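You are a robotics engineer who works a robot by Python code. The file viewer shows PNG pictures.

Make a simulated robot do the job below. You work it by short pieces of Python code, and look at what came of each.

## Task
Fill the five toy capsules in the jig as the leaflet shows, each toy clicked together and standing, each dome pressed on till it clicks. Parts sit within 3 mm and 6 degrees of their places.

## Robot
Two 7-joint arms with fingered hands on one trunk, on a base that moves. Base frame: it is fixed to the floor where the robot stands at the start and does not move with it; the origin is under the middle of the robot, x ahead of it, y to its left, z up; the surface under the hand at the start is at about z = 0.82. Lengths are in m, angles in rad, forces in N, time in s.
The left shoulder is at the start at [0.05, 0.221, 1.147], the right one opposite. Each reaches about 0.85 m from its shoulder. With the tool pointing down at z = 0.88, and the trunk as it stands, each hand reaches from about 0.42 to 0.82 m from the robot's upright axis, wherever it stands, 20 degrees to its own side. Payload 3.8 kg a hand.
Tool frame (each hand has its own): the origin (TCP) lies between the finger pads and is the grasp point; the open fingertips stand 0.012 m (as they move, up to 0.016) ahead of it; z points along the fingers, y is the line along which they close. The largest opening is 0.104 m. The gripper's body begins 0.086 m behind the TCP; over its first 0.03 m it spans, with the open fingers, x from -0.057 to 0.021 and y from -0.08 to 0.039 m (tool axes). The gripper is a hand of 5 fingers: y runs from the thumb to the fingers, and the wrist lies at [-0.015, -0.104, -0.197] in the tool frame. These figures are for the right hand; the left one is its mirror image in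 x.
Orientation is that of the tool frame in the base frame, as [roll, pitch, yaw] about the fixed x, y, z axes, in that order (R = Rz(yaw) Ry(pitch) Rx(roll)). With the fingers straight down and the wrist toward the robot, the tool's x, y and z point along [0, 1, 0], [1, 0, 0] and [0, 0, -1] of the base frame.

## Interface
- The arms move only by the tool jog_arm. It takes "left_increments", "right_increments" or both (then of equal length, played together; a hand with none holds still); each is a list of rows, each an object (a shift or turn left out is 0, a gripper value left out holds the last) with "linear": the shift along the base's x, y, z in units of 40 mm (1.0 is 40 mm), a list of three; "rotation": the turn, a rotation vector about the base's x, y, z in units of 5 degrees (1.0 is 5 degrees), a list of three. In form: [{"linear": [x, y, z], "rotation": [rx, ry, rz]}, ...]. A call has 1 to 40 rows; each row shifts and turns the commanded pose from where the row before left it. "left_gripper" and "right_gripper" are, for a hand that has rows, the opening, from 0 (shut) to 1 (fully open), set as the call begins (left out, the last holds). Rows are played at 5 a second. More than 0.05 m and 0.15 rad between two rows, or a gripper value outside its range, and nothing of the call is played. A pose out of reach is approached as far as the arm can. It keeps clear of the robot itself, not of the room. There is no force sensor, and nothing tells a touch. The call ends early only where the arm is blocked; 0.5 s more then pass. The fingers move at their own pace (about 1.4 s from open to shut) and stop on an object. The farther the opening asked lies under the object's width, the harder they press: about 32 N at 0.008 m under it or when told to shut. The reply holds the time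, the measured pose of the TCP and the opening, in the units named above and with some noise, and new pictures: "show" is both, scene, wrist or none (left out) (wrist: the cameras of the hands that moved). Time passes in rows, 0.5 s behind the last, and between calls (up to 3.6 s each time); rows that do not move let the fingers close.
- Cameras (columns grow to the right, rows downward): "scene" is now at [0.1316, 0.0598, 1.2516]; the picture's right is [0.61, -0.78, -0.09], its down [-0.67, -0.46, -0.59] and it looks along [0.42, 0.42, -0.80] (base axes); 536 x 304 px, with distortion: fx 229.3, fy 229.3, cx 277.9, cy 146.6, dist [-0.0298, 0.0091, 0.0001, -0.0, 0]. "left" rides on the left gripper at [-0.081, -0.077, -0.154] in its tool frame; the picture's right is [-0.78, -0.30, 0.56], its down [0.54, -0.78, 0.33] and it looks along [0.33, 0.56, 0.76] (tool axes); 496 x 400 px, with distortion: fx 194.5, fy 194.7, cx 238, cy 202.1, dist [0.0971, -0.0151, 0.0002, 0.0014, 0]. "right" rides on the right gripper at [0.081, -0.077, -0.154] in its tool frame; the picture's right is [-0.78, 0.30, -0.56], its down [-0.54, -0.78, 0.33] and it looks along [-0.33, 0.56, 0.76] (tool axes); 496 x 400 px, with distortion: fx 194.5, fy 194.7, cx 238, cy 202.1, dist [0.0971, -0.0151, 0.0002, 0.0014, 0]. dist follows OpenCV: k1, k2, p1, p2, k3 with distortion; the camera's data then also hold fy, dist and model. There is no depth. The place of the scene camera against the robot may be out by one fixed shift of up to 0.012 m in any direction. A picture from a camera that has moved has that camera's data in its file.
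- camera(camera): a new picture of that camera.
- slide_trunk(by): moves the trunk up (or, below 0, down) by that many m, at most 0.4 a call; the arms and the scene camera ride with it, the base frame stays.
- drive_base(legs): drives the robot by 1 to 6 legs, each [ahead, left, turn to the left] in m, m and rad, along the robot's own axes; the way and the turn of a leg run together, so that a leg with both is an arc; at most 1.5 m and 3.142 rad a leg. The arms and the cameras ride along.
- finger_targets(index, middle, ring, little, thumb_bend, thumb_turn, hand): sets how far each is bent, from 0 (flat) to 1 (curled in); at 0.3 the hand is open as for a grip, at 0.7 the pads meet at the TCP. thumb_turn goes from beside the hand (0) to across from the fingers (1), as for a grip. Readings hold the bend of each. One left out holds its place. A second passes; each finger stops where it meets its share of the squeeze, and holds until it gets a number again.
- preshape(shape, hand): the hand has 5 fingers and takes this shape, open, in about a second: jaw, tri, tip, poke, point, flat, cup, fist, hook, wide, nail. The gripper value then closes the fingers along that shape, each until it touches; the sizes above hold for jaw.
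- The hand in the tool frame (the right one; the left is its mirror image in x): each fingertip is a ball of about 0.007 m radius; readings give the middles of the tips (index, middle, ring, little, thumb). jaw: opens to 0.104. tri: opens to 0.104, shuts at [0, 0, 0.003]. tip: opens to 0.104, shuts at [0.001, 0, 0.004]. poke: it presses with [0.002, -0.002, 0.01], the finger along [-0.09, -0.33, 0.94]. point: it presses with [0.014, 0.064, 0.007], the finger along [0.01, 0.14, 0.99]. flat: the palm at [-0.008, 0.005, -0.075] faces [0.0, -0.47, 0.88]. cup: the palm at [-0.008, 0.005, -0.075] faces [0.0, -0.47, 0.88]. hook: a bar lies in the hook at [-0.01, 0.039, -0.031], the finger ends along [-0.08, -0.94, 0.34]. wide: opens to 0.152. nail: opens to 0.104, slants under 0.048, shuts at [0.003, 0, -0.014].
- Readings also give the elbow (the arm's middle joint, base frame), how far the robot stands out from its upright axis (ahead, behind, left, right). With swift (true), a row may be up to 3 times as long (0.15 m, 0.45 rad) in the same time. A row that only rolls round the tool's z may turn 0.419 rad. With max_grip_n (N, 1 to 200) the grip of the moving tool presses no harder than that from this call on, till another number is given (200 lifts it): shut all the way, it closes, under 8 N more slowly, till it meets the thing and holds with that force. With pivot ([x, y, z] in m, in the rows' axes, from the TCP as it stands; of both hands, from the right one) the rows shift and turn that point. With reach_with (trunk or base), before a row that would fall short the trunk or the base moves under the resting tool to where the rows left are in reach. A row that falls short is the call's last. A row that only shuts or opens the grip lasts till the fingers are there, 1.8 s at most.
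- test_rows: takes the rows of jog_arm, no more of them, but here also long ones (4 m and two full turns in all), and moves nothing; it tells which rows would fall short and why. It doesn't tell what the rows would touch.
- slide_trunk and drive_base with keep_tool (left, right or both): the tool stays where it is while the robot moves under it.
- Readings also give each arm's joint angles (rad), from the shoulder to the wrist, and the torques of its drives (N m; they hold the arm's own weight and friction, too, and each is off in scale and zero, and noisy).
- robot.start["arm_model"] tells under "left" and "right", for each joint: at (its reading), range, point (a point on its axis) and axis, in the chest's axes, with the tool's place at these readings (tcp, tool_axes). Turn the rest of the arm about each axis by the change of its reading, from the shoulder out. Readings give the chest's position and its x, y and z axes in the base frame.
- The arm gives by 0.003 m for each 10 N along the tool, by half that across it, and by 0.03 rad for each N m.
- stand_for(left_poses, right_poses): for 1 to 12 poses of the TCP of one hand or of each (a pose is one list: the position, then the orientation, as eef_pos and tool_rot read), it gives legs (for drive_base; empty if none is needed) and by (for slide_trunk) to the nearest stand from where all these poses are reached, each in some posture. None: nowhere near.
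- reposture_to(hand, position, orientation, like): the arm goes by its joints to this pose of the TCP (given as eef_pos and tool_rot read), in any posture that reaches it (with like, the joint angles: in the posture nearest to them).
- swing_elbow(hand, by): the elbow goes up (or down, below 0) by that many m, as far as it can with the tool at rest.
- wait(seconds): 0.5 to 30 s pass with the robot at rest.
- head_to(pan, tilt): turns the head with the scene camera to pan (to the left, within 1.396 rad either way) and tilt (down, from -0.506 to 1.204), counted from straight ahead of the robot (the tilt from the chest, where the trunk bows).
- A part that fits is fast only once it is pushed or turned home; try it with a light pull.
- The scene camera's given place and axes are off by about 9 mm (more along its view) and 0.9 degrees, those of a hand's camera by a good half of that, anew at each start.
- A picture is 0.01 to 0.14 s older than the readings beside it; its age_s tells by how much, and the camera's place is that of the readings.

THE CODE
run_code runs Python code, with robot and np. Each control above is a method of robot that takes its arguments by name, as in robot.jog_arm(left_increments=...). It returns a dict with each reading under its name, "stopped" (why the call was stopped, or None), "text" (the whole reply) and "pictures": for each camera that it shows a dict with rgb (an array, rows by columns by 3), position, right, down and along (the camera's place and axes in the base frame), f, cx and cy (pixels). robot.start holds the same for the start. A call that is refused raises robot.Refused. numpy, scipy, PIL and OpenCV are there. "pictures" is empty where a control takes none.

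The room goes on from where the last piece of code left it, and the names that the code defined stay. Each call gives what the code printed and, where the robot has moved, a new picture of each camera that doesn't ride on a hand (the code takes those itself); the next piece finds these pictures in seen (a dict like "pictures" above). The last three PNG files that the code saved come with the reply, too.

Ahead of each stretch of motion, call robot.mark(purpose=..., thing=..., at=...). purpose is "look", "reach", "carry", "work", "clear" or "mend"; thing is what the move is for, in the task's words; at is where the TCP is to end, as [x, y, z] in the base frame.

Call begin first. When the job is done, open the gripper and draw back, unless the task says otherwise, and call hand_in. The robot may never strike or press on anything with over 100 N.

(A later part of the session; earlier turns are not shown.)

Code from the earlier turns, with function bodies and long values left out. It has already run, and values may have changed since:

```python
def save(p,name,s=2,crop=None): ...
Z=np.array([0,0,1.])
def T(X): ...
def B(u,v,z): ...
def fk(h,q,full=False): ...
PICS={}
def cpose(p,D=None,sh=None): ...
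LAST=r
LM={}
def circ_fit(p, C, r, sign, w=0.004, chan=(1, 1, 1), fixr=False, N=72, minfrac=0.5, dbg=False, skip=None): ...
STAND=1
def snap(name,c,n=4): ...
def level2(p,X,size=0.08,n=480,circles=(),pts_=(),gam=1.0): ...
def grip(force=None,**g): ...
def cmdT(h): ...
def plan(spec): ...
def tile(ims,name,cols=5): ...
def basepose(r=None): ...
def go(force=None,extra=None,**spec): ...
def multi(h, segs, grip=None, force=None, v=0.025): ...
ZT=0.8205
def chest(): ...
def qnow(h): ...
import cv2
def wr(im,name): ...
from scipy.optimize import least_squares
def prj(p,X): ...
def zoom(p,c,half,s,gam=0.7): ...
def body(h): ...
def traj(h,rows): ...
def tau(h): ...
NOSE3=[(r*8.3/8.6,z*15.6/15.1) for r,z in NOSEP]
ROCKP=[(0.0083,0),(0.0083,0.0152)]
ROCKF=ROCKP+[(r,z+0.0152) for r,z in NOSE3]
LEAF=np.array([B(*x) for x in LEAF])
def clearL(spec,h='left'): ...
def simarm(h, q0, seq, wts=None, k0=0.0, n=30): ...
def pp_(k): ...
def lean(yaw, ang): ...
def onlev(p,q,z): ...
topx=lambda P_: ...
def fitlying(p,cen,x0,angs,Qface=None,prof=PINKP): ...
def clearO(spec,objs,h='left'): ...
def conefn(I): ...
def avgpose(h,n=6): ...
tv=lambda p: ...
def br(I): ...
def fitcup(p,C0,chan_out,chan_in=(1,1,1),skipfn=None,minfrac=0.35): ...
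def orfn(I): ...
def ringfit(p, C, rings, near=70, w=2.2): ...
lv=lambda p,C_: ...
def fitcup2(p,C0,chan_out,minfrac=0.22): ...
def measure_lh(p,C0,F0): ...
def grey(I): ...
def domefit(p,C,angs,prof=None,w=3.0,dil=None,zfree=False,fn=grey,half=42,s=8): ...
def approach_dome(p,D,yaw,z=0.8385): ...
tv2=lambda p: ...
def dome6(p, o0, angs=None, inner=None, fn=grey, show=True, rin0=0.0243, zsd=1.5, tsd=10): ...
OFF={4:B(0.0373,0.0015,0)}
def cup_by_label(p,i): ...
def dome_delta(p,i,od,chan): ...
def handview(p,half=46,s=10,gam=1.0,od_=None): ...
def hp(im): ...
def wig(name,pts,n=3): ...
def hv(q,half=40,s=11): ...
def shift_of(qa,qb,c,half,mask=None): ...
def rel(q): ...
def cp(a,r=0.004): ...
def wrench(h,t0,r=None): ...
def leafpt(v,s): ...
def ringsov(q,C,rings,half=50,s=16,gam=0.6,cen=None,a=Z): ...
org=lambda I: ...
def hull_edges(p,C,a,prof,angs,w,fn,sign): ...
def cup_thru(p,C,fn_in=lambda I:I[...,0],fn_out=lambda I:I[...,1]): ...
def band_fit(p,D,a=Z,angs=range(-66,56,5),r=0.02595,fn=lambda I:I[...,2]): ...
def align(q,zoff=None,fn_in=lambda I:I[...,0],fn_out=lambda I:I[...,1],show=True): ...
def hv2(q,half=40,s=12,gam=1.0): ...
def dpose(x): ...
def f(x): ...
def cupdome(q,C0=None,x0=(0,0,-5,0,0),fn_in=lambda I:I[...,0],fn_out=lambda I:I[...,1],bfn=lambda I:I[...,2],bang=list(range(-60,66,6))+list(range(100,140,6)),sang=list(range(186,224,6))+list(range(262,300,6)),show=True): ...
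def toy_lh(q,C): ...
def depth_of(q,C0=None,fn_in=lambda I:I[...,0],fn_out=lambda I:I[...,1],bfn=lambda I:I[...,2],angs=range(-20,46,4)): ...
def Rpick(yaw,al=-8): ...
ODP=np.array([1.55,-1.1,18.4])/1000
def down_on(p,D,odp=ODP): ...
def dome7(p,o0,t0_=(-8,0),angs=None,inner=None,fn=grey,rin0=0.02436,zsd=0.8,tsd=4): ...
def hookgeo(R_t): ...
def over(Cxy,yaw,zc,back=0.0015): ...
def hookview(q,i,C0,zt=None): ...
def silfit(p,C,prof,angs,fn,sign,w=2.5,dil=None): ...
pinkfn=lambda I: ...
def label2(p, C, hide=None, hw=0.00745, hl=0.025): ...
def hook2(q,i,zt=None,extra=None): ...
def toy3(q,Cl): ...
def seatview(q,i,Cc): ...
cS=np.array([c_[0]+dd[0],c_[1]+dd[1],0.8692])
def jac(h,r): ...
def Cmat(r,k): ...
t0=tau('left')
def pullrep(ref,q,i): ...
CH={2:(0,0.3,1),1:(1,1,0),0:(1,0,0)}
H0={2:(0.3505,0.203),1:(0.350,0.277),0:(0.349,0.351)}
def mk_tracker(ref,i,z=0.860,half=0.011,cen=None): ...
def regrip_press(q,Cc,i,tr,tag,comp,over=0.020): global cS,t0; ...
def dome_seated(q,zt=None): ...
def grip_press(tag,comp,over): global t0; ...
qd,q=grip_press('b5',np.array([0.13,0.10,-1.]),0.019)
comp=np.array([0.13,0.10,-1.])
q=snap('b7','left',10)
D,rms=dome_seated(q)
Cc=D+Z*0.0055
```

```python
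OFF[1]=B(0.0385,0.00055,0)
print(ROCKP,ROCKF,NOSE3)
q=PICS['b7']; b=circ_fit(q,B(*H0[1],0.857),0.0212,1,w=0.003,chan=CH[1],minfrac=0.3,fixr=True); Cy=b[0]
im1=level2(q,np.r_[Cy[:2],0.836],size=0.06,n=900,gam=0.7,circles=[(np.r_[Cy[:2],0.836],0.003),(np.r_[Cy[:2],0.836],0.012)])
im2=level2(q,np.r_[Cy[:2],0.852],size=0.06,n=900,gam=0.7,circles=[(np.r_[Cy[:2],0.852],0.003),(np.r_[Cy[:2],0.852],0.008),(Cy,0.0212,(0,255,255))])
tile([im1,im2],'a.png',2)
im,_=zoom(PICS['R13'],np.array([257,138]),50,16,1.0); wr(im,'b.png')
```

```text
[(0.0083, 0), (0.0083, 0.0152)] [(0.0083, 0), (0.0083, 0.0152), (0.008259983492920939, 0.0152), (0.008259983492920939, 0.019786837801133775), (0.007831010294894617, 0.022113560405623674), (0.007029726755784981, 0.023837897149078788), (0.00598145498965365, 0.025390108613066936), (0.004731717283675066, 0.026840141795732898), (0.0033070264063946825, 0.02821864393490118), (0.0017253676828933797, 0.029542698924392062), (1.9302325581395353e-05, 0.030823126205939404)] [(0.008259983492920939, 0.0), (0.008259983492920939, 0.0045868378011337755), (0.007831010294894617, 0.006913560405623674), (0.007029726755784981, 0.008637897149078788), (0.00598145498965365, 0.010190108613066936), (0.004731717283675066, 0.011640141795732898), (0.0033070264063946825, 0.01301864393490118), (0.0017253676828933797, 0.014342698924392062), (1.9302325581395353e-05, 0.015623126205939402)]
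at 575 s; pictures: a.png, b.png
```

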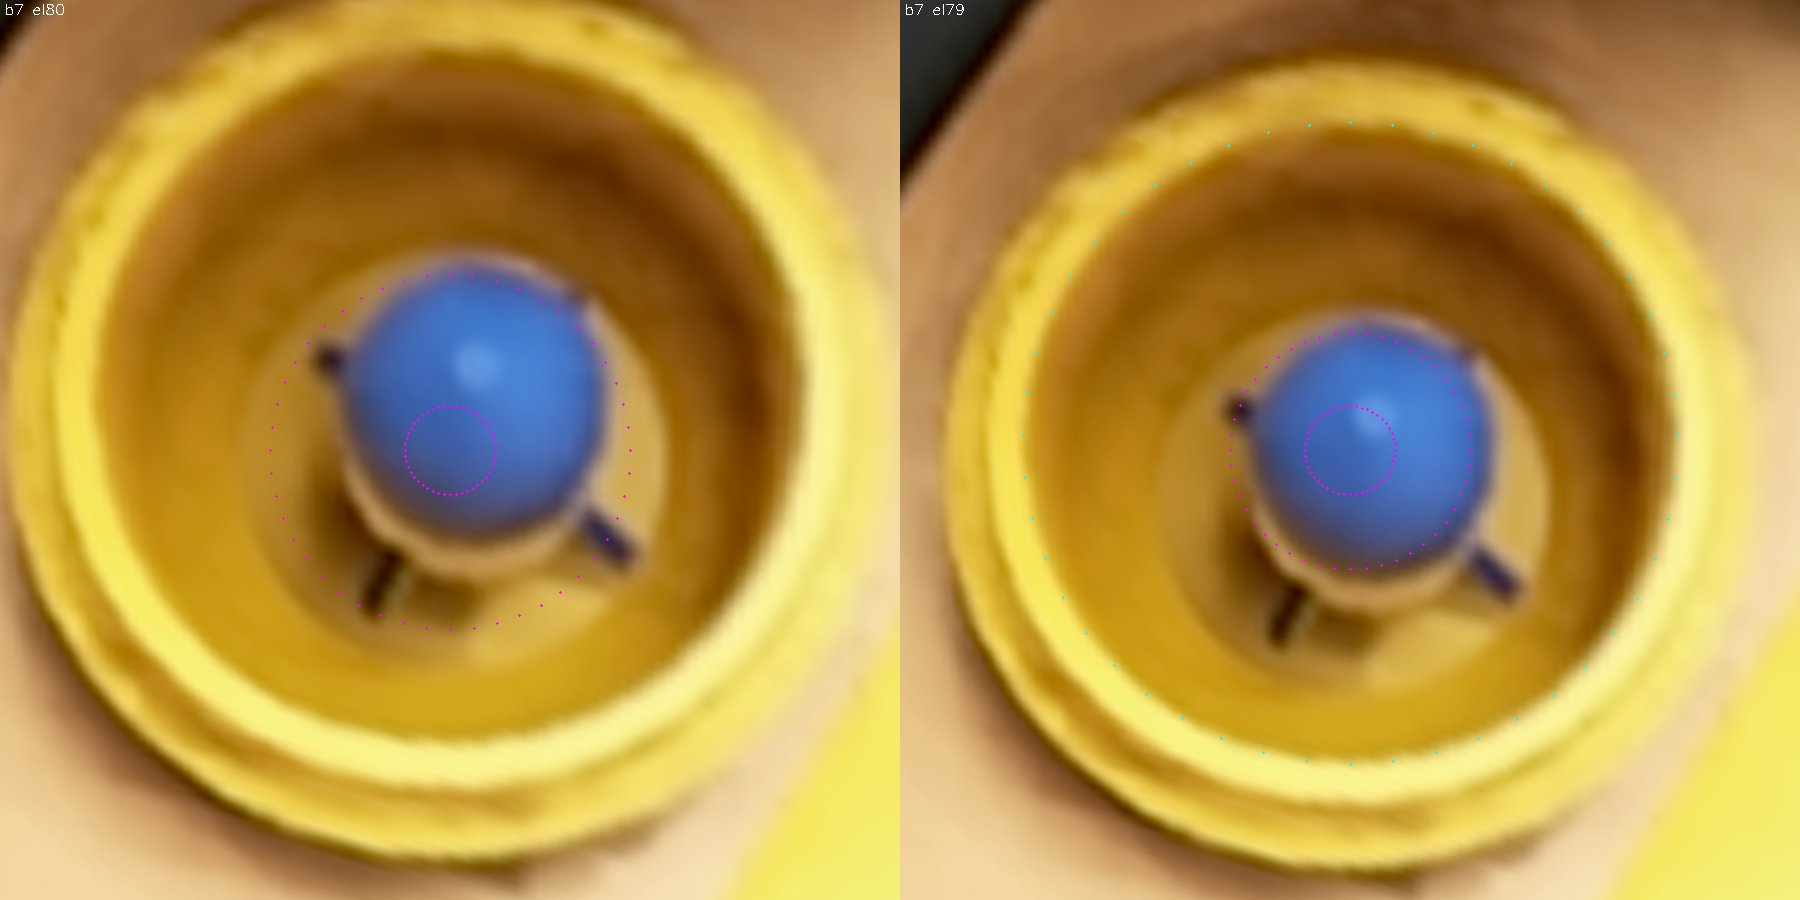

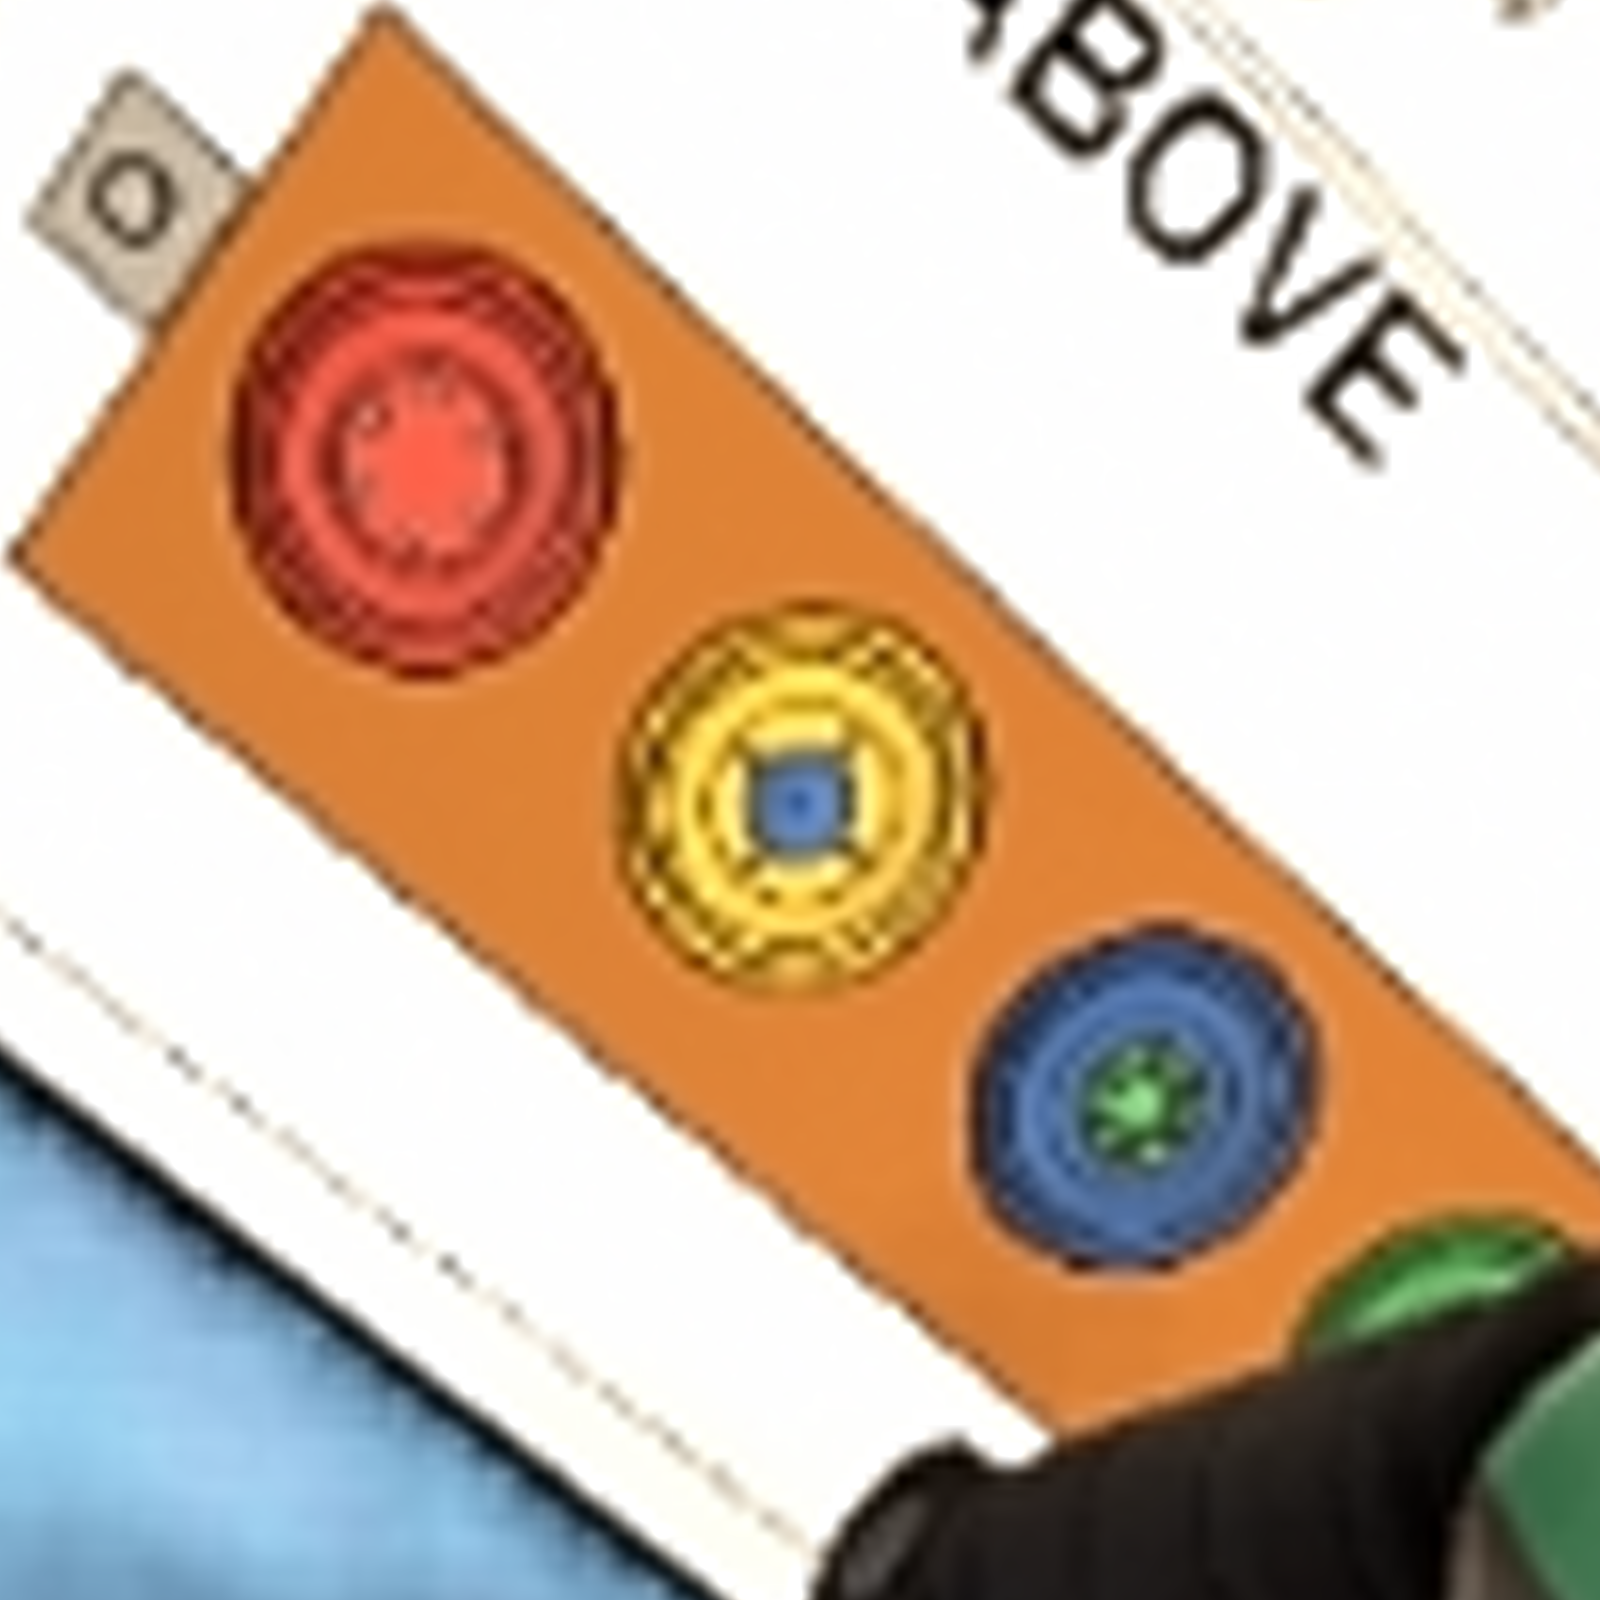

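```python
print(T(LEAF).min(0),T(LEAF).max(0),len(LEAF))
def draw3(p,segs,s=3,pts=()):
    im=cv2.resize(np.clip(255*(p['rgb']/255.)**0.7,0,255).astype(np.uint8),None,fx=s,fy=s,interpolation=cv2.INTER_CUBIC)
    o,Rc=cpose(p)
    for A_,B_ in segs:
        P_=np.linspace(B(*A_),B(*B_),60); P_=P_[((P_-o)@Rc[:,2])>0.3*np.linalg.norm(P_-o,axis=1)]
        if len(P_):
            for x in (prj(p,P_)+0.5)*s-0.5: cv2.circle(im,tuple(np.round(x).astype(int).tolist()),1,(255,0,0),-1)
    for X in pts:
        x=(prj(p,B(*X)[None])[0]+0.5)*s-0.5; cv2.circle(im,tuple(np.round(x).astype(int).tolist()),4,(0,255,0),-1)
    return im
segs=[((0.553,0.285,ZT),(0.70,0.285,1.09)),((0.553,0.285,ZT),(0.744,0.285,ZT)),((0.744,0.285,ZT),(0.744,-0.15,ZT)),((0.70,0.285,1.09),(0.70,-0.15,1.09))]
wr(draw3(PICS['d3a'],segs,pts=[(0.80,0.179,0.83)]),'a.png'); wr(draw3(PICS['nd'],segs,pts=[(0.80,0.179,0.83)]),'b.png')
ps=snap('sb7','scene'); wr(draw3(ps,segs,pts=[(0.80,0.179,0.83)]),'c.png')
```

```text
[ 0.553  -0.138   0.8205] [0.735  0.285  1.0955] 2040
at 575 s; pictures: a.png, b.png, c.png
```

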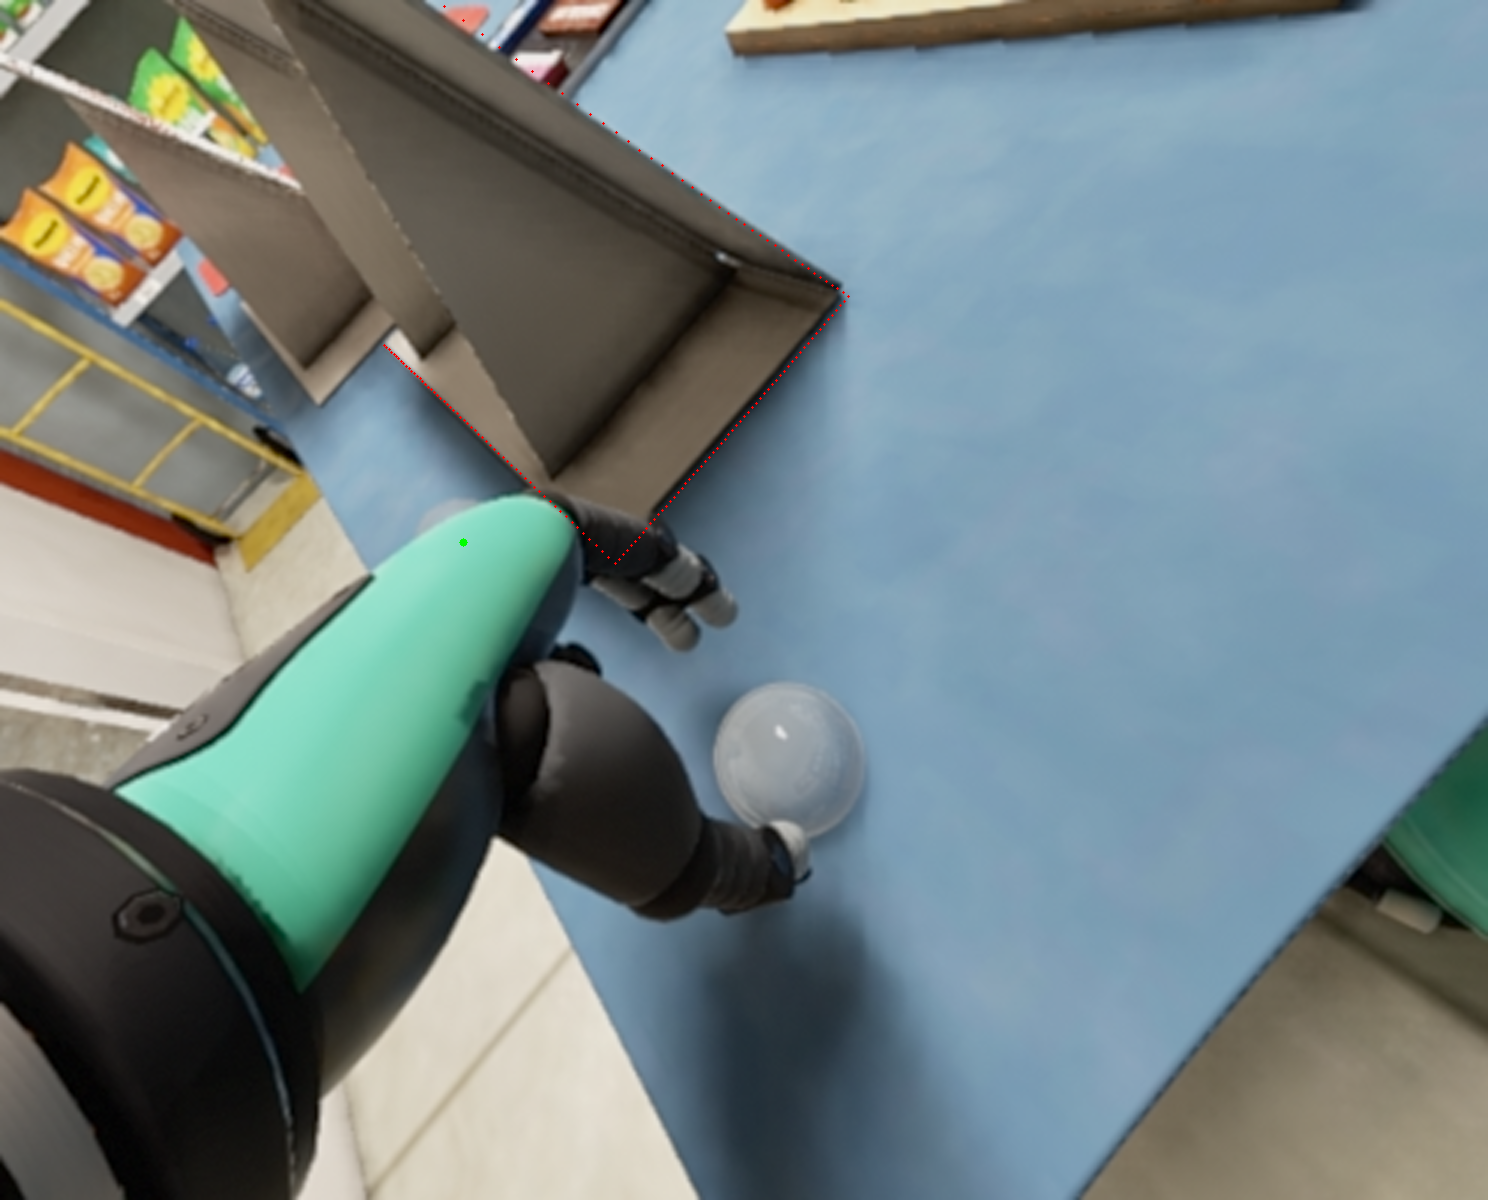

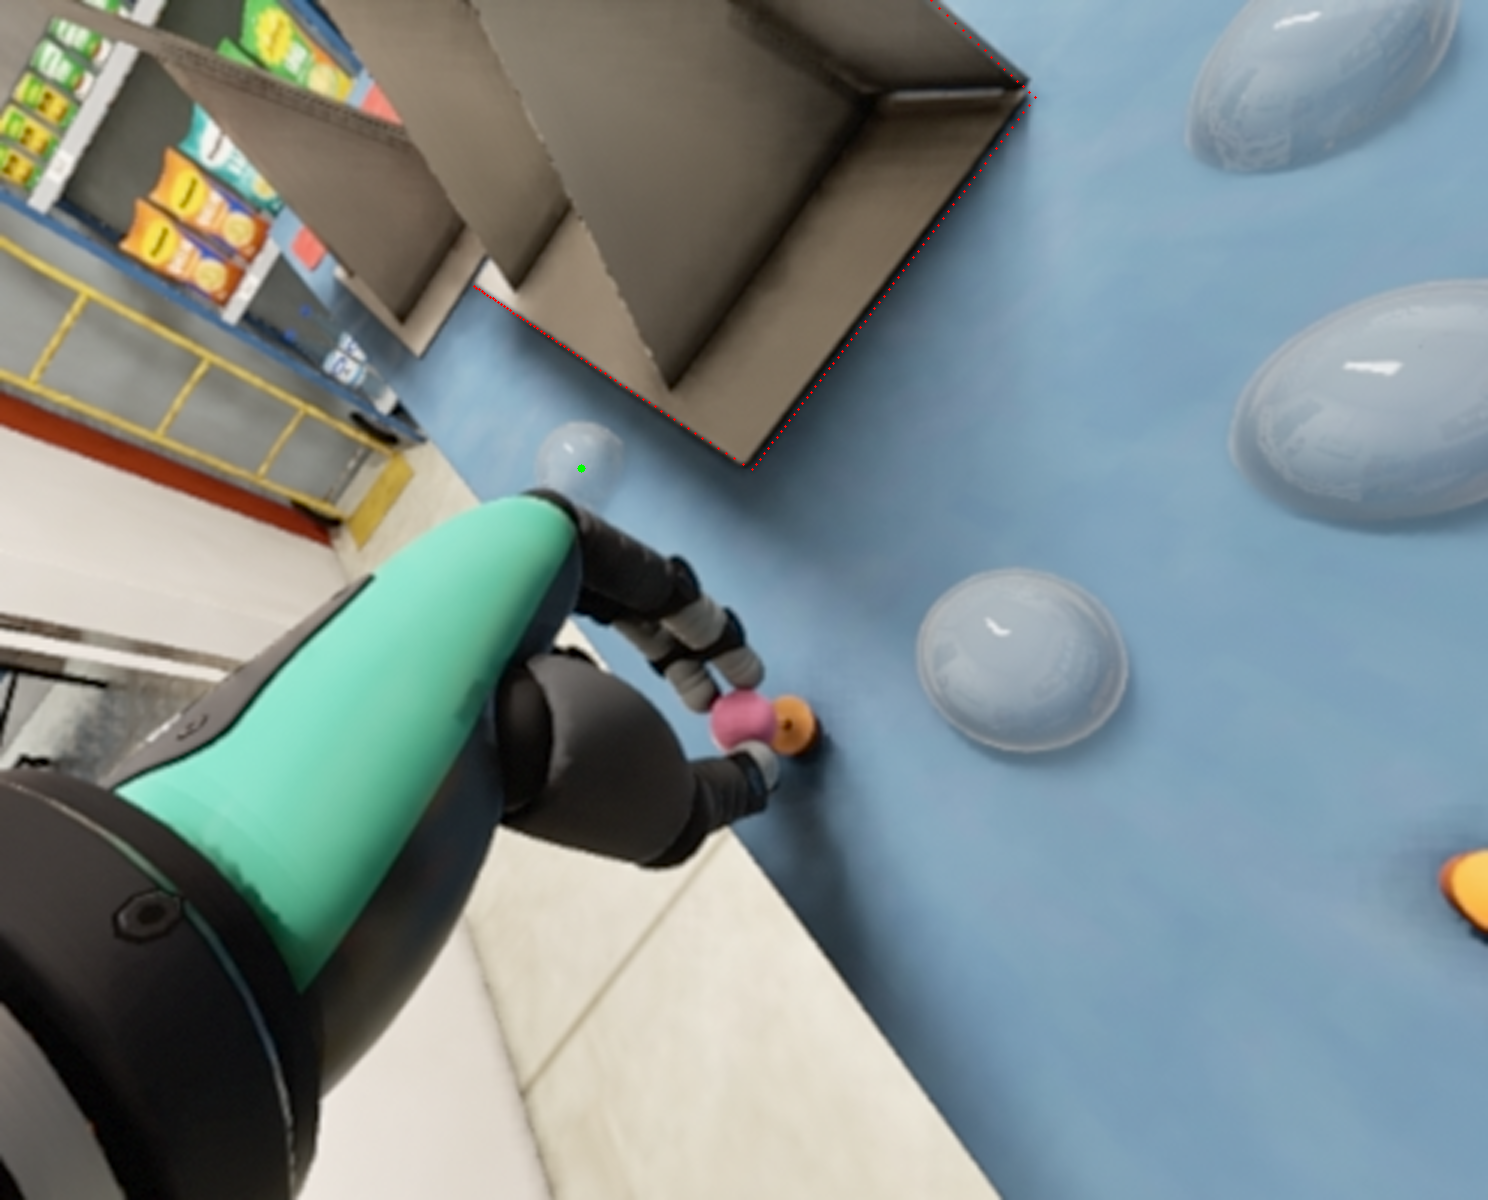

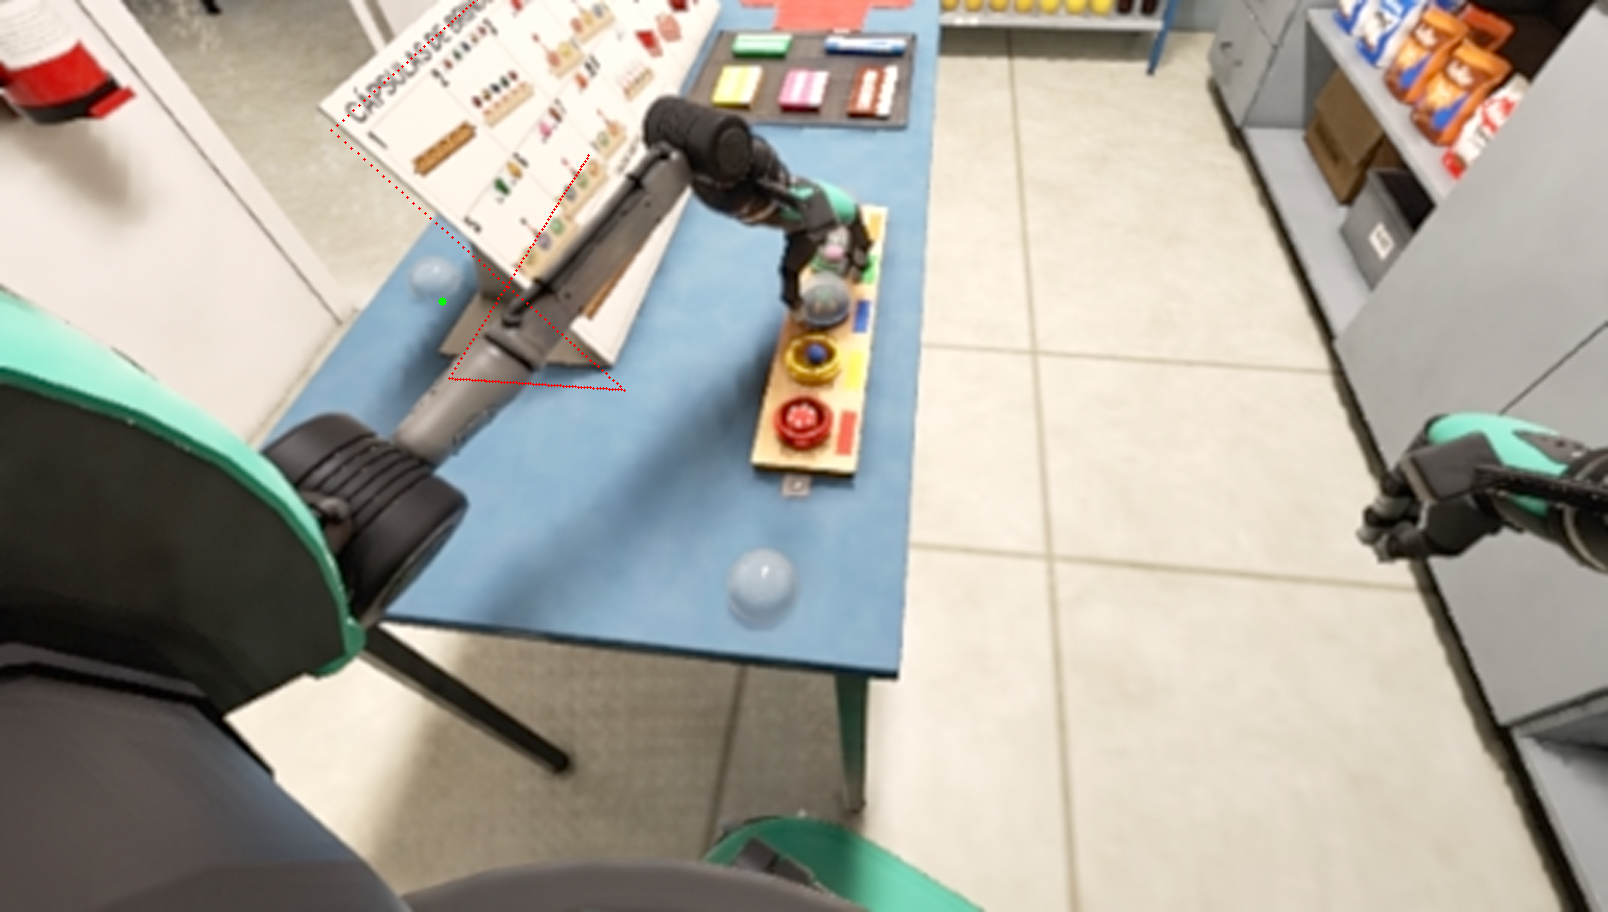

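```python
def rayof(p,uv):
    X=onlev(p,np.array(uv,float),ZT) if False else None
    o,Rc=cpose(p)
    s_=least_squares(lambda x:prj(p,(o+Rc@np.array([x[0],x[1],1.]))[None])[0]-uv,[(uv[0]-238)/194,(uv[1]-202)/194]); d=Rc@np.array([*s_.x,1.]); return o,d/np.linalg.norm(d)
def plane_of(p,pts):
    R_=[rayof(p,(np.array(x)+0.5)/3-0.5) for x in pts]; n=np.linalg.svd(np.array([d for o,d in R_]))[2][-1]; return R_[0][0],n
o1,n1=plane_of(PICS['d3a'],[(548,478),(460,325),(380,195),(300,62)]); o2,n2=plane_of(PICS['nd'],[(668,388),(600,265),(560,178),(490,35)])
for z in (0.823,0.9,1.0,1.05):
    X=np.linalg.solve(np.array([n1,n2,Z]),[n1@o1,n2@o2,z]); print(T(X))
for n,uv in (('d3a',(548,478)),('nd',(668,388))):
    o,d=rayof(PICS[n],(np.array(uv)+0.5)/3-0.5); print(T(o+d*(0.824-o[2])/d[2]))
D5,im=domefit(PICS['nd'],B(0.80,0.179,ZT),list(range(-170,30,10)),w=4); wr(im,'a.png')
print(STAND, basepose() if callable(basepose) else '')
```

```text
[0.7354 0.2006 0.823 ]
[0.7112 0.1957 0.9   ]
[0.6798 0.1893 1.    ]
[0.6641 0.186  1.05  ]
[0.7339 0.1917 0.824 ]
[0.7318 0.1941 0.824 ]
dome [0.7994 0.1758 0.8205] tool [0.0578 0.2161 0.0524] rms 0.25 dil 0.06
7 [   0.2691    0.8428 -112.1278]
at 575 s; pictures: a.png
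```

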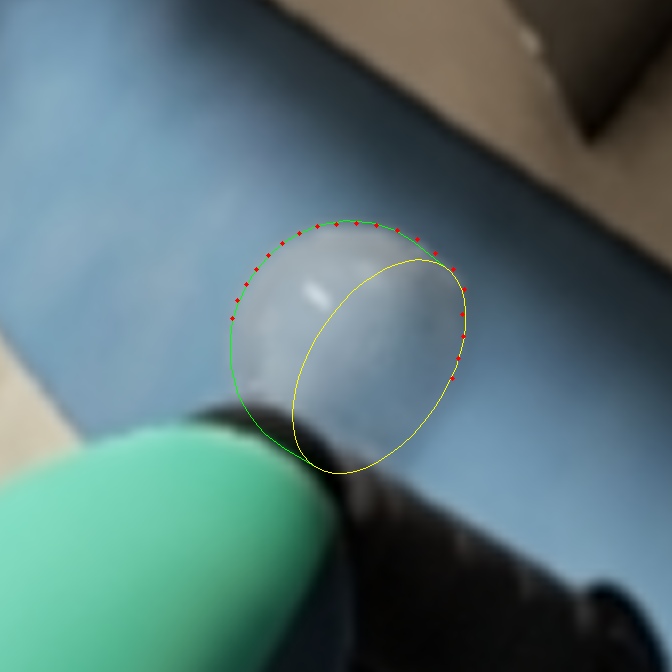

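```python
rib=[B(0.553+(0.735-0.553)*f+(0.664-(0.553+(0.735-0.553)*f))*s_,0.194,0.8205+(1.04-0.8205)*s_) for f in np.linspace(0,1,14) for s_ in np.linspace(0,1,24)]
foot=[B(u_,v_,0.824) for u_ in np.linspace(0.553,0.744,14) for v_ in np.linspace(-0.1,0.285,28)]
LEAF0=LEAF.copy(); Lt=T(LEAF0); LEAF=np.r_[LEAF0,rib,foot]
def armclear(q,h='left'):
    c,Rc=chest(); p,Rt,pts_,ax=fk(h,q,True); P_=c+pts_@Rc.T
    seg=np.linspace(P_[3],P_[5],25); d=np.linalg.norm(seg[:,None]-LEAF[None],axis=2).min(1)
    return int((d-np.r_[[0.06]*4,[0.042]*17,[0.055]*4]).min()*1000)
c_=cmdT('left'); stand=(0.2691,0.8428,-112.13,1.2225)
for yw in (-85,-92,-100,-108):
    Rp=Rpick(yw); g5=T(D5-Rp@ODP); hov=np.r_[g5[:2],0.878]
    wps=[(c_[0],c_[1],0.912),(0.44,0.33,0.918),(0.60,0.43,0.905),(0.79,0.40,0.895),(hov[0]+0.004,0.27,0.89),tuple(hov)]
    spec=dict(left=dict(wps=wps,R=Rp,grip=0.64,v=0.04,blend=0.04,rs=(0.1,0.8)))
    print('yaw',yw); clearL(spec)
    pl_=plan({k:dict(v) for k,v in spec.items()}); rows=pl_['left'][0]+[{'linear':[0,0,-0.5]},{'linear':[0,0,-0.5]}]
    print(robot.test_rows(left_increments=rows)['text'][:260])
    tj=list(traj('left',rows)); out=simarm('left',qnow('left'),[(stand,T(p_),R_) for p_,R_ in tj],n=2,k0=0.02)
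    print(' forearm',[armclear(o[:7]) for o in out[1::2]],'q',out[-1][:7].round(2),'err',out[:,7].max().round(1))
    A,ra=body('left'); Dd=np.linalg.norm((B(*g5)+A@Rp.T)[:,None]-LEAF[None],axis=2)-ra[:,None]; print(' at grasp',(Dd.min(1)*1000).round())
```

```text
yaw -85
leaflet clearance mm [178, 183, 193, 181, 163, 145, 131, 109, 86, 72, 69, 78, 77, 83, 98, 111, 109, 91, 77, 62, 36, 25, 25, 26]
every row is in reach
left fingertips at the last pose, as now bent (base frame): [[0.709, 0.382, 0.834], [0.725, 0.389, 0.831], [0.73, 0.44, 0.888], [0.741, 0.446, 0.894], [0.687, 0.457, 0.833]]
 forearm [158, 163, 163, 157, 159, 164, 160, 159, 163, 173, 186, 184, 180, 182, 188, 196, 174, 146, 122, 102, 85, 71, 66, 69, 74] q [ 0.5   0.99  0.25  0.56  1.14 -0.94 -0.55] err 0.0
 at grasp [46. 45. 60. 57. 68. 63. 61. 84. 95. 33. 71.]
yaw -92
leaflet clearance mm [178, 183, 193, 181, 163, 145, 131, 110, 87, 72, 69, 77, 76, 80, 95, 111, 109, 90, 75, 73, 47, 33, 33, 34]
every row is in reach
left fingertips at the last pose, as now bent (base frame): [[0.704, 0.382, 0.834], [0.721, 0.386, 0.831], [0.732, 0.437, 0.888], [0.744, 0.441, 0.893], [0.692, 0.458, 0.833]]
 forearm [158, 163, 163, 156, 157, 161, 157, 155, 158, 168, 181, 179, 176, 179, 188, 198, 177, 151, 130, 112, 92, 79, 74, 76, 76] q [ 0.7   1.    0.16  0.36  1.2  -1.   -0.8 ] err 5.1
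 at grasp [ 44.  47.  56.  60.  67.  67.  63.  89. 107.  44.  81.]
yaw -100
leaflet clearance mm [178, 183, 193, 181, 163, 145, 131, 110, 87, 73, 69, 76, 74, 78, 92, 111, 108, 89, 73, 72, 59, 44, 43, 44]
left hand would fall short: row 23, 24, 25 (row 23: the arm is stretched; short by 0.004 m and 0.0 rad; the last pose is in reach with the trunk moved by -0.05 m; with reach_with the robot looks for a place from which the rows are in reach)
left fingertips at 
 forearm [158, 163, 163, 155, 155, 159, 153, 150, 153, 162, 175, 173, 172, 176, 186, 198, 180, 156, 137, 119, 99, 85, 72, 72, 73] q [ 0.86  0.94  0.69  0.24  0.63 -1.09 -1.05] err 10.2
 at grasp [ 41.  50.  52.  64.  65.  72.  65.  94. 119.  55.  91.]
yaw -108
leaflet clearance mm [178, 183, 193, 181, 163, 145, 130, 111, 88, 73, 69, 75, 73, 76, 89, 110, 108, 88, 72, 70, 59, 54, 54, 54]
left hand would fall short: row 22, 23, 24, 25 (row 22: the arm is stretched; short by 0.013 m and 0.0 rad; the last pose is in reach with the trunk moved by -0.1 m; with reach_with the robot looks for a place from which the rows are in reach)
left fingertips 
 forearm [158, 163, 163, 155, 154, 156, 150, 145, 147, 156, 169, 167, 166, 172, 184, 198, 182, 160, 143, 124, 104, 81, 75, 75, 75] q [ 0.92  1.12 -0.86  0.23  2.13 -1.04 -1.13] err 23.7
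 at grasp [ 38.  53.  48.  68.  62.  77.  67.  99. 128.  66. 100.]
at 575 s; pictures: scene
```

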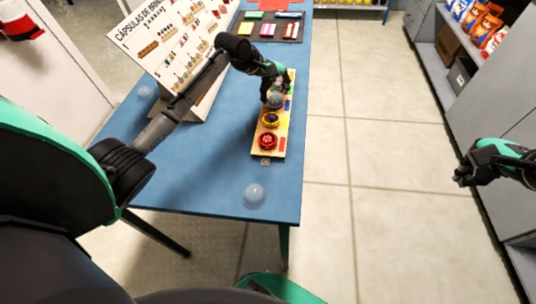

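```python
Rp=Rpick(-88); g5=T(D5-Rp@ODP); hov=np.r_[g5[:2],0.878]
wps=[(c_[0],c_[1],0.912),(0.44,0.32,0.918),(0.60,0.42,0.905),(0.785,0.385,0.895),(hov[0]+0.010,0.26,0.888),tuple(hov)]
spec=dict(left=dict(wps=wps,R=Rp,grip=0.64,v=0.04,blend=0.04,rs=(0.1,0.8))); clearL(spec)
robot.mark(purpose='reach',thing='fourth dome',at=[float(x) for x in D5-Rp@ODP])
go(**spec)
p=snap('d5a','left',6); print(armclear(qnow('left')),LAST['stopped'])
D5,im=domefit(p,D5,list(range(-130,50,8))+list(range(185,230,8)),w=4); wr(im,'a.png'); save(p,'b.png',2)
```

```text
leaflet clearance mm [178, 183, 192, 179, 160, 141, 124, 99, 76, 62, 62, 68, 66, 76, 96, 98, 89, 75, 69, 45, 31, 30, 29]
left T [0.7992 0.1769 0.8766] yaw -88.8 tilt [-8.22 -0.29] w 0.0655 q [0.452, 1.019, 0.307, 0.67, 1.141, -1.051, -0.548] t 579.9 ('err', array([-1.3,  2.2, -1.4]))
69 None
dome [0.7991 0.1775 0.8205] tool [ 0.008  -0.0007  0.0556] rms 0.22 dil 0.36
at 580 s; pictures: scene, a.png, b.png
```

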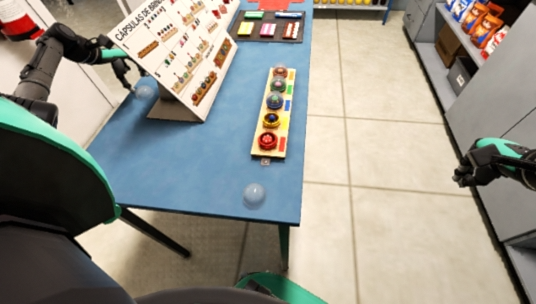

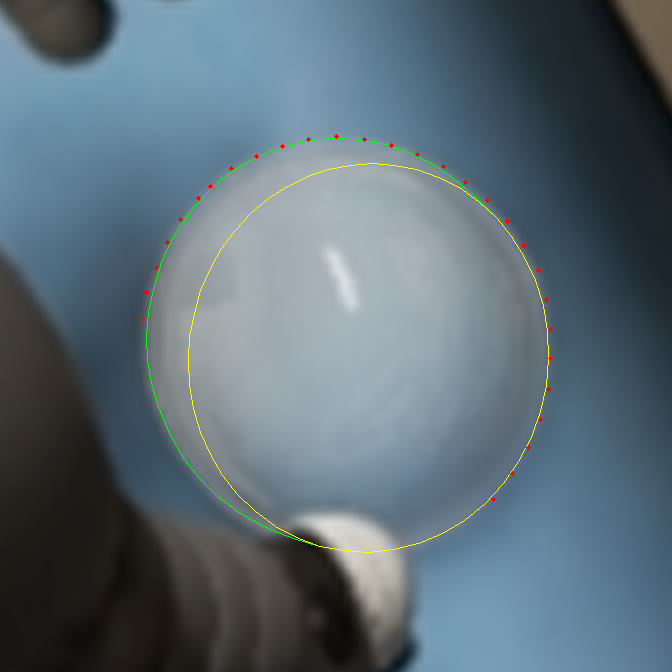

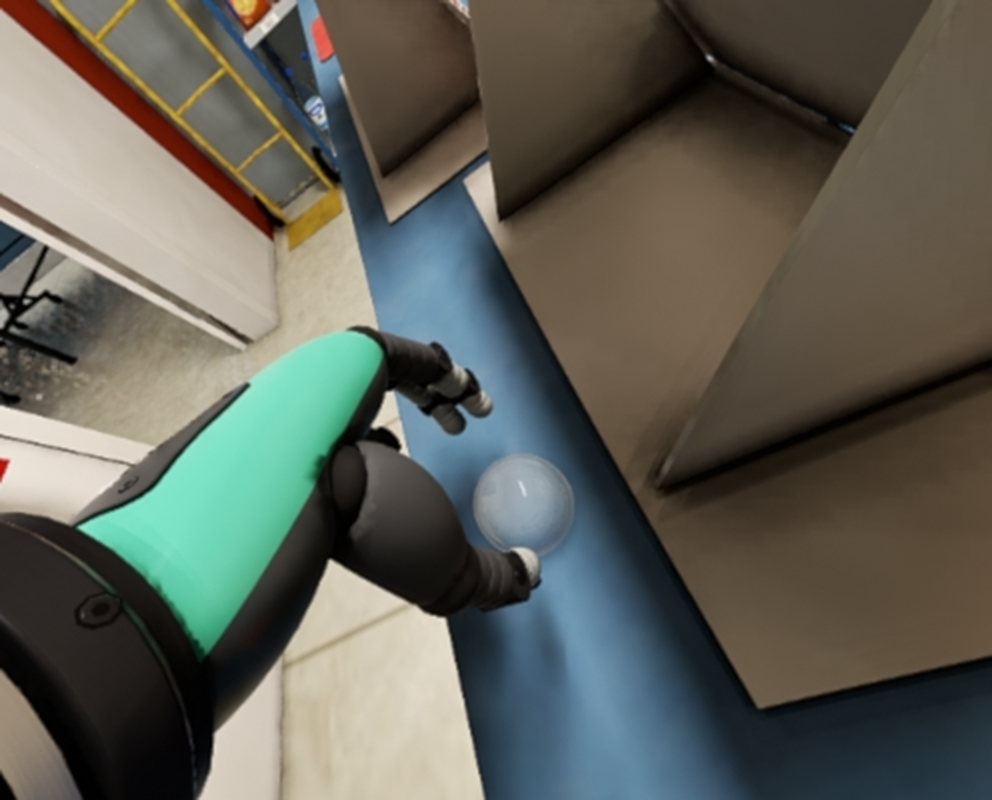

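```python
down_on(p,D5)
p=snap('d5b','left',6)
D5b,im=domefit(p,D5,list(range(-75,55,8))+list(range(185,225,8))); wr(im,'a.png')
```

```text
left T [0.8016 0.1761 0.8376] yaw -88.7 tilt [-8.22 -0.24] w 0.0655 q [0.59, 0.977, 0.26, 0.466, 1.129, -0.976, -0.693] t 581.3 ('err', array([-0. ,  1.8, -0.8]))
dome [0.8012 0.1778 0.8205] tool [ 0.0021 -0.0017  0.017 ] rms 0.49 dil 0.43
at 581 s; pictures: scene, a.png
```

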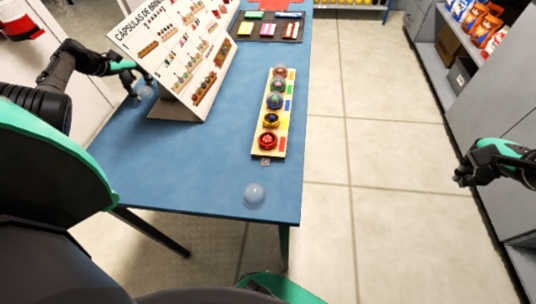

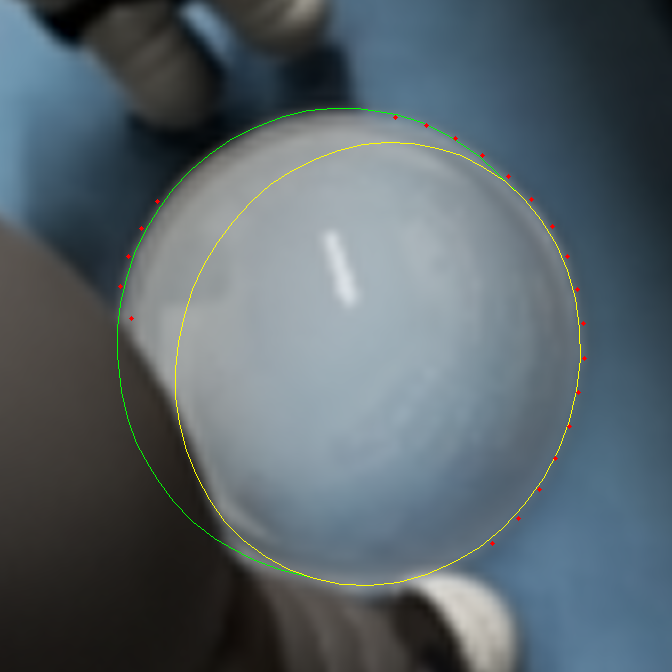

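```python
grip(force=8,left=0)
robot.mark(purpose='carry',thing='fourth dome to the yellow capsule',at=[float(x) for x in B(0.349,0.277,0.876)])
c_=cmdT('left')
spec=dict(left=dict(wps=[(c_[0],c_[1],0.858),(0.81,0.26,0.866),(0.785,0.385,0.868),(0.60,0.42,0.870),(0.475,0.365,0.873)],yaw=-120,v=0.034,blend=0.03,rs=(0.22,1)))
clearL(spec); go(**spec)
p=snap('d5d','left',10)
x,im=dome7(p,[0.0015,-0.0018,0.0180],t0_=(-8.3,-1)); tile([im],'a.png',1); print(LAST['left_fingertips']); save(p,'b.png',2)
```

```text
left T [0.8017 0.1758 0.8378] yaw -88.7 tilt [-8.19 -0.28] w 0.0473 q [0.592, 0.977, 0.258, 0.464, 1.129, -0.976, -0.695] t 582.7 ('err', array([ 0.1,  1.5, -0.6]))
   tips [[-0.0093, 0.03, 0.0035], [0.0093, 0.03, 0.0045], [0.0007, -0.0331, 0.0027]]
leaflet clearance mm [37, 38, 40, 42, 54, 60, 56, 63, 80, 80, 84, 85, 72, 67, 67, 60, 63, 74, 86, 92]
left T [0.4744 0.3661 0.8731] yaw -120.4 tilt [-0.01 -0.16] w 0.0449 q [-0.417, 0.571, 0.452, 2.227, 0.792, -1.215, -0.113] t 586.9 ('err', array([-0.6,  1.1,  0.1]))
in tool [ 1.48 -0.48 18.  ] tilt x,y deg [-6.1 -0.5] rin 24.17 dil 0.24 rms 0.51 T [0.476  0.3657 0.8551]
[[-0.0097, 0.0294, 0.0045], [0.0093, 0.03, 0.0045], [0.0249, -0.0048, -0.0659], [0.0369, -0.0051, -0.0707], [0.0005, -0.0324, 0.0027]]
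at 587 s; pictures: scene, a.png, b.png
```

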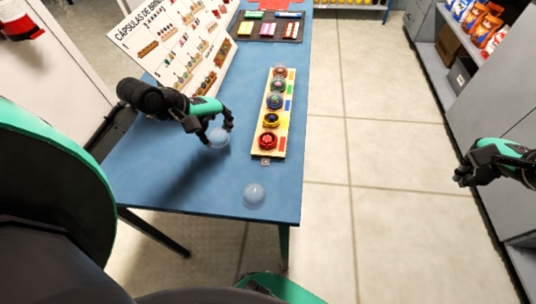

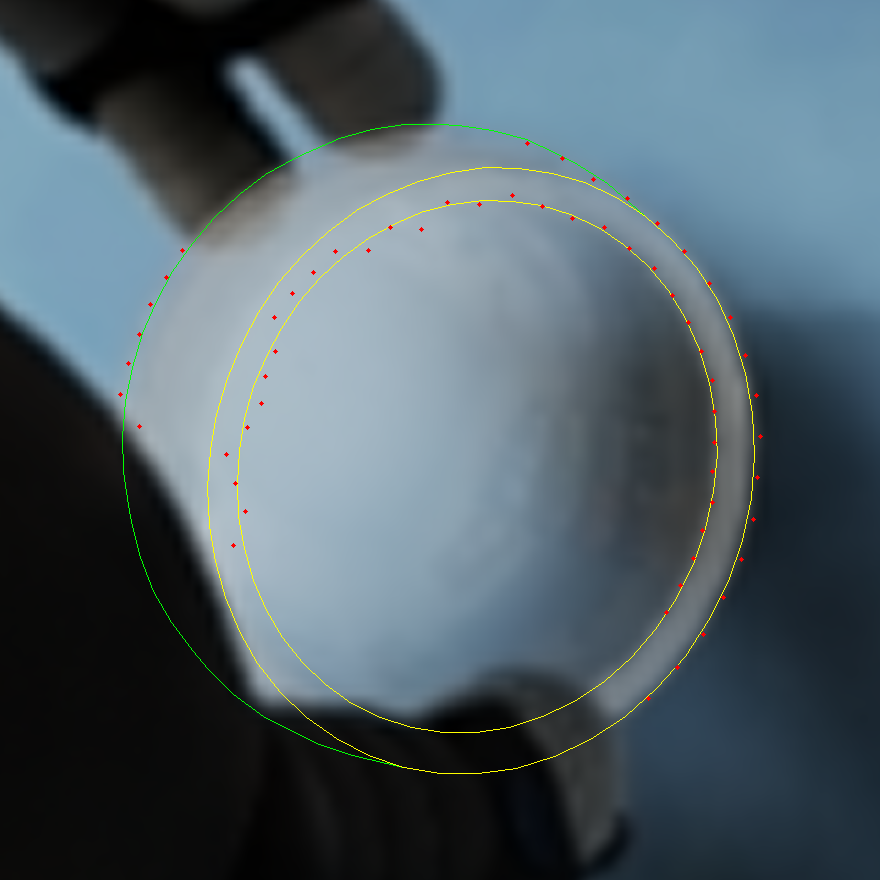

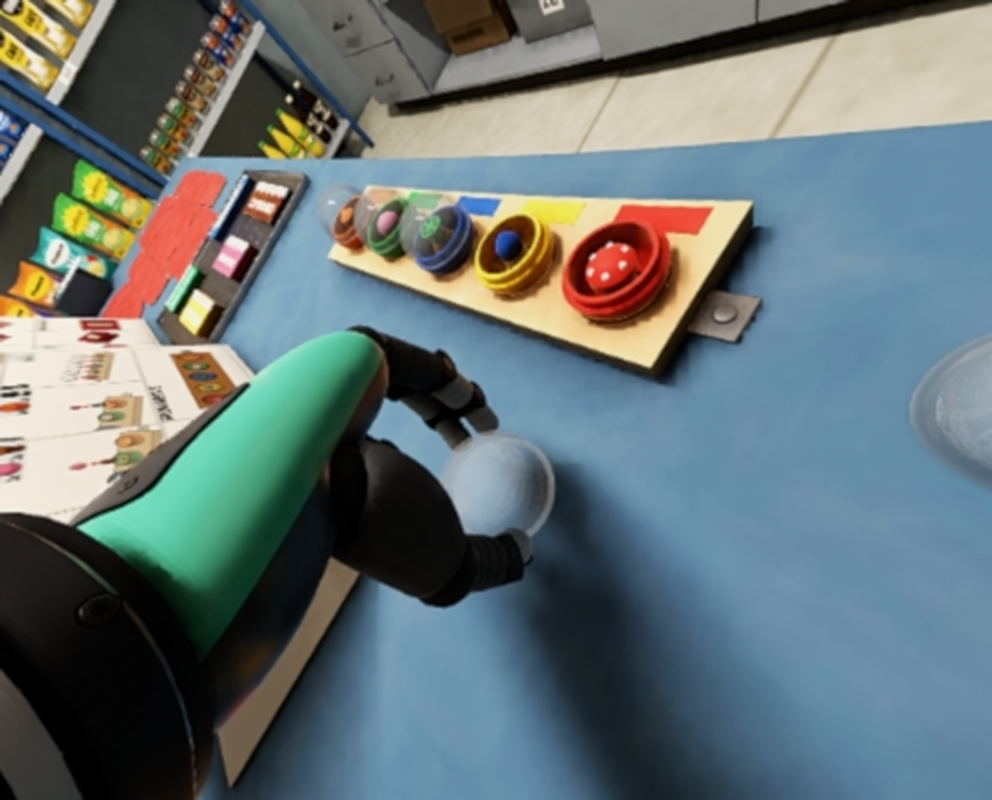

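```python
x,im=dome7(p,[0.0015,-0.0018,0.0180],t0_=(-8.3,-1),tsd=0.8,inner=list(range(-100,45,7)))
od=x[:3]/1000; ot=x[3:5].copy(); FREE=np.array([-0.0005,0.0012,0.0])
yw=-125; tg=over((0.3497,0.2778),yw,0.8640,back=0.0018)-FREE; print(tg)
spec=dict(left=dict(wps=[(0.44,0.34,0.897),(tg[0],tg[1],0.899),tuple(tg)],yaw=yw,v=0.024,blend=0.010,rs=(0,0.7)))
pl_=plan({k:dict(v) for k,v in spec.items()})
print([T(p_).round(3).tolist() for p_,R_ in traj('left',pl_['left'][0])])
go(**spec)
q=snap('y1','left',10); al,ac,sT,pT,ims=hook2(q,1); hook2(q,1,cmdT('left')[2]-0.0009); tile(ims,'a.png',2)
```

```text
in tool [ 1.63 -0.25 18.06] tilt x,y deg [-8. -1.] rin 24.12 dil 0.20 rms 0.41 T [0.476  0.3654 0.855 ]
[0.3474 0.2785 0.8821]
[[0.475, 0.365, 0.873], [0.47, 0.362, 0.876], [0.459, 0.354, 0.884], [0.443, 0.342, 0.895], [0.426, 0.33, 0.897], [0.407, 0.318, 0.898], [0.389, 0.306, 0.898], [0.37, 0.294, 0.899], [0.352, 0.281, 0.899], [0.347, 0.279, 0.889], [0.347, 0.279, 0.882]]
left T [0.3471 0.2803 0.8796] yaw -125.5 tilt [0.12 0.1 ] w 0.0449 q [0.18, 0.616, -0.07, 1.927, 0.644, -1.279, 0.035] t 589.4 ('err', array([-0.3,  1.7, -2.5]))
y1 label [0.3109 0.2772] [1, 15, 7, 7] 0.12 | along 1.84 across -0.76 centre over lip 4.5
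y1 label [0.3108 0.2765] [1, 15, 7, 7] 0.14 | along 2.19 across -1.38 centre over lip 6.1
at 589 s; pictures: scene, a.png
```

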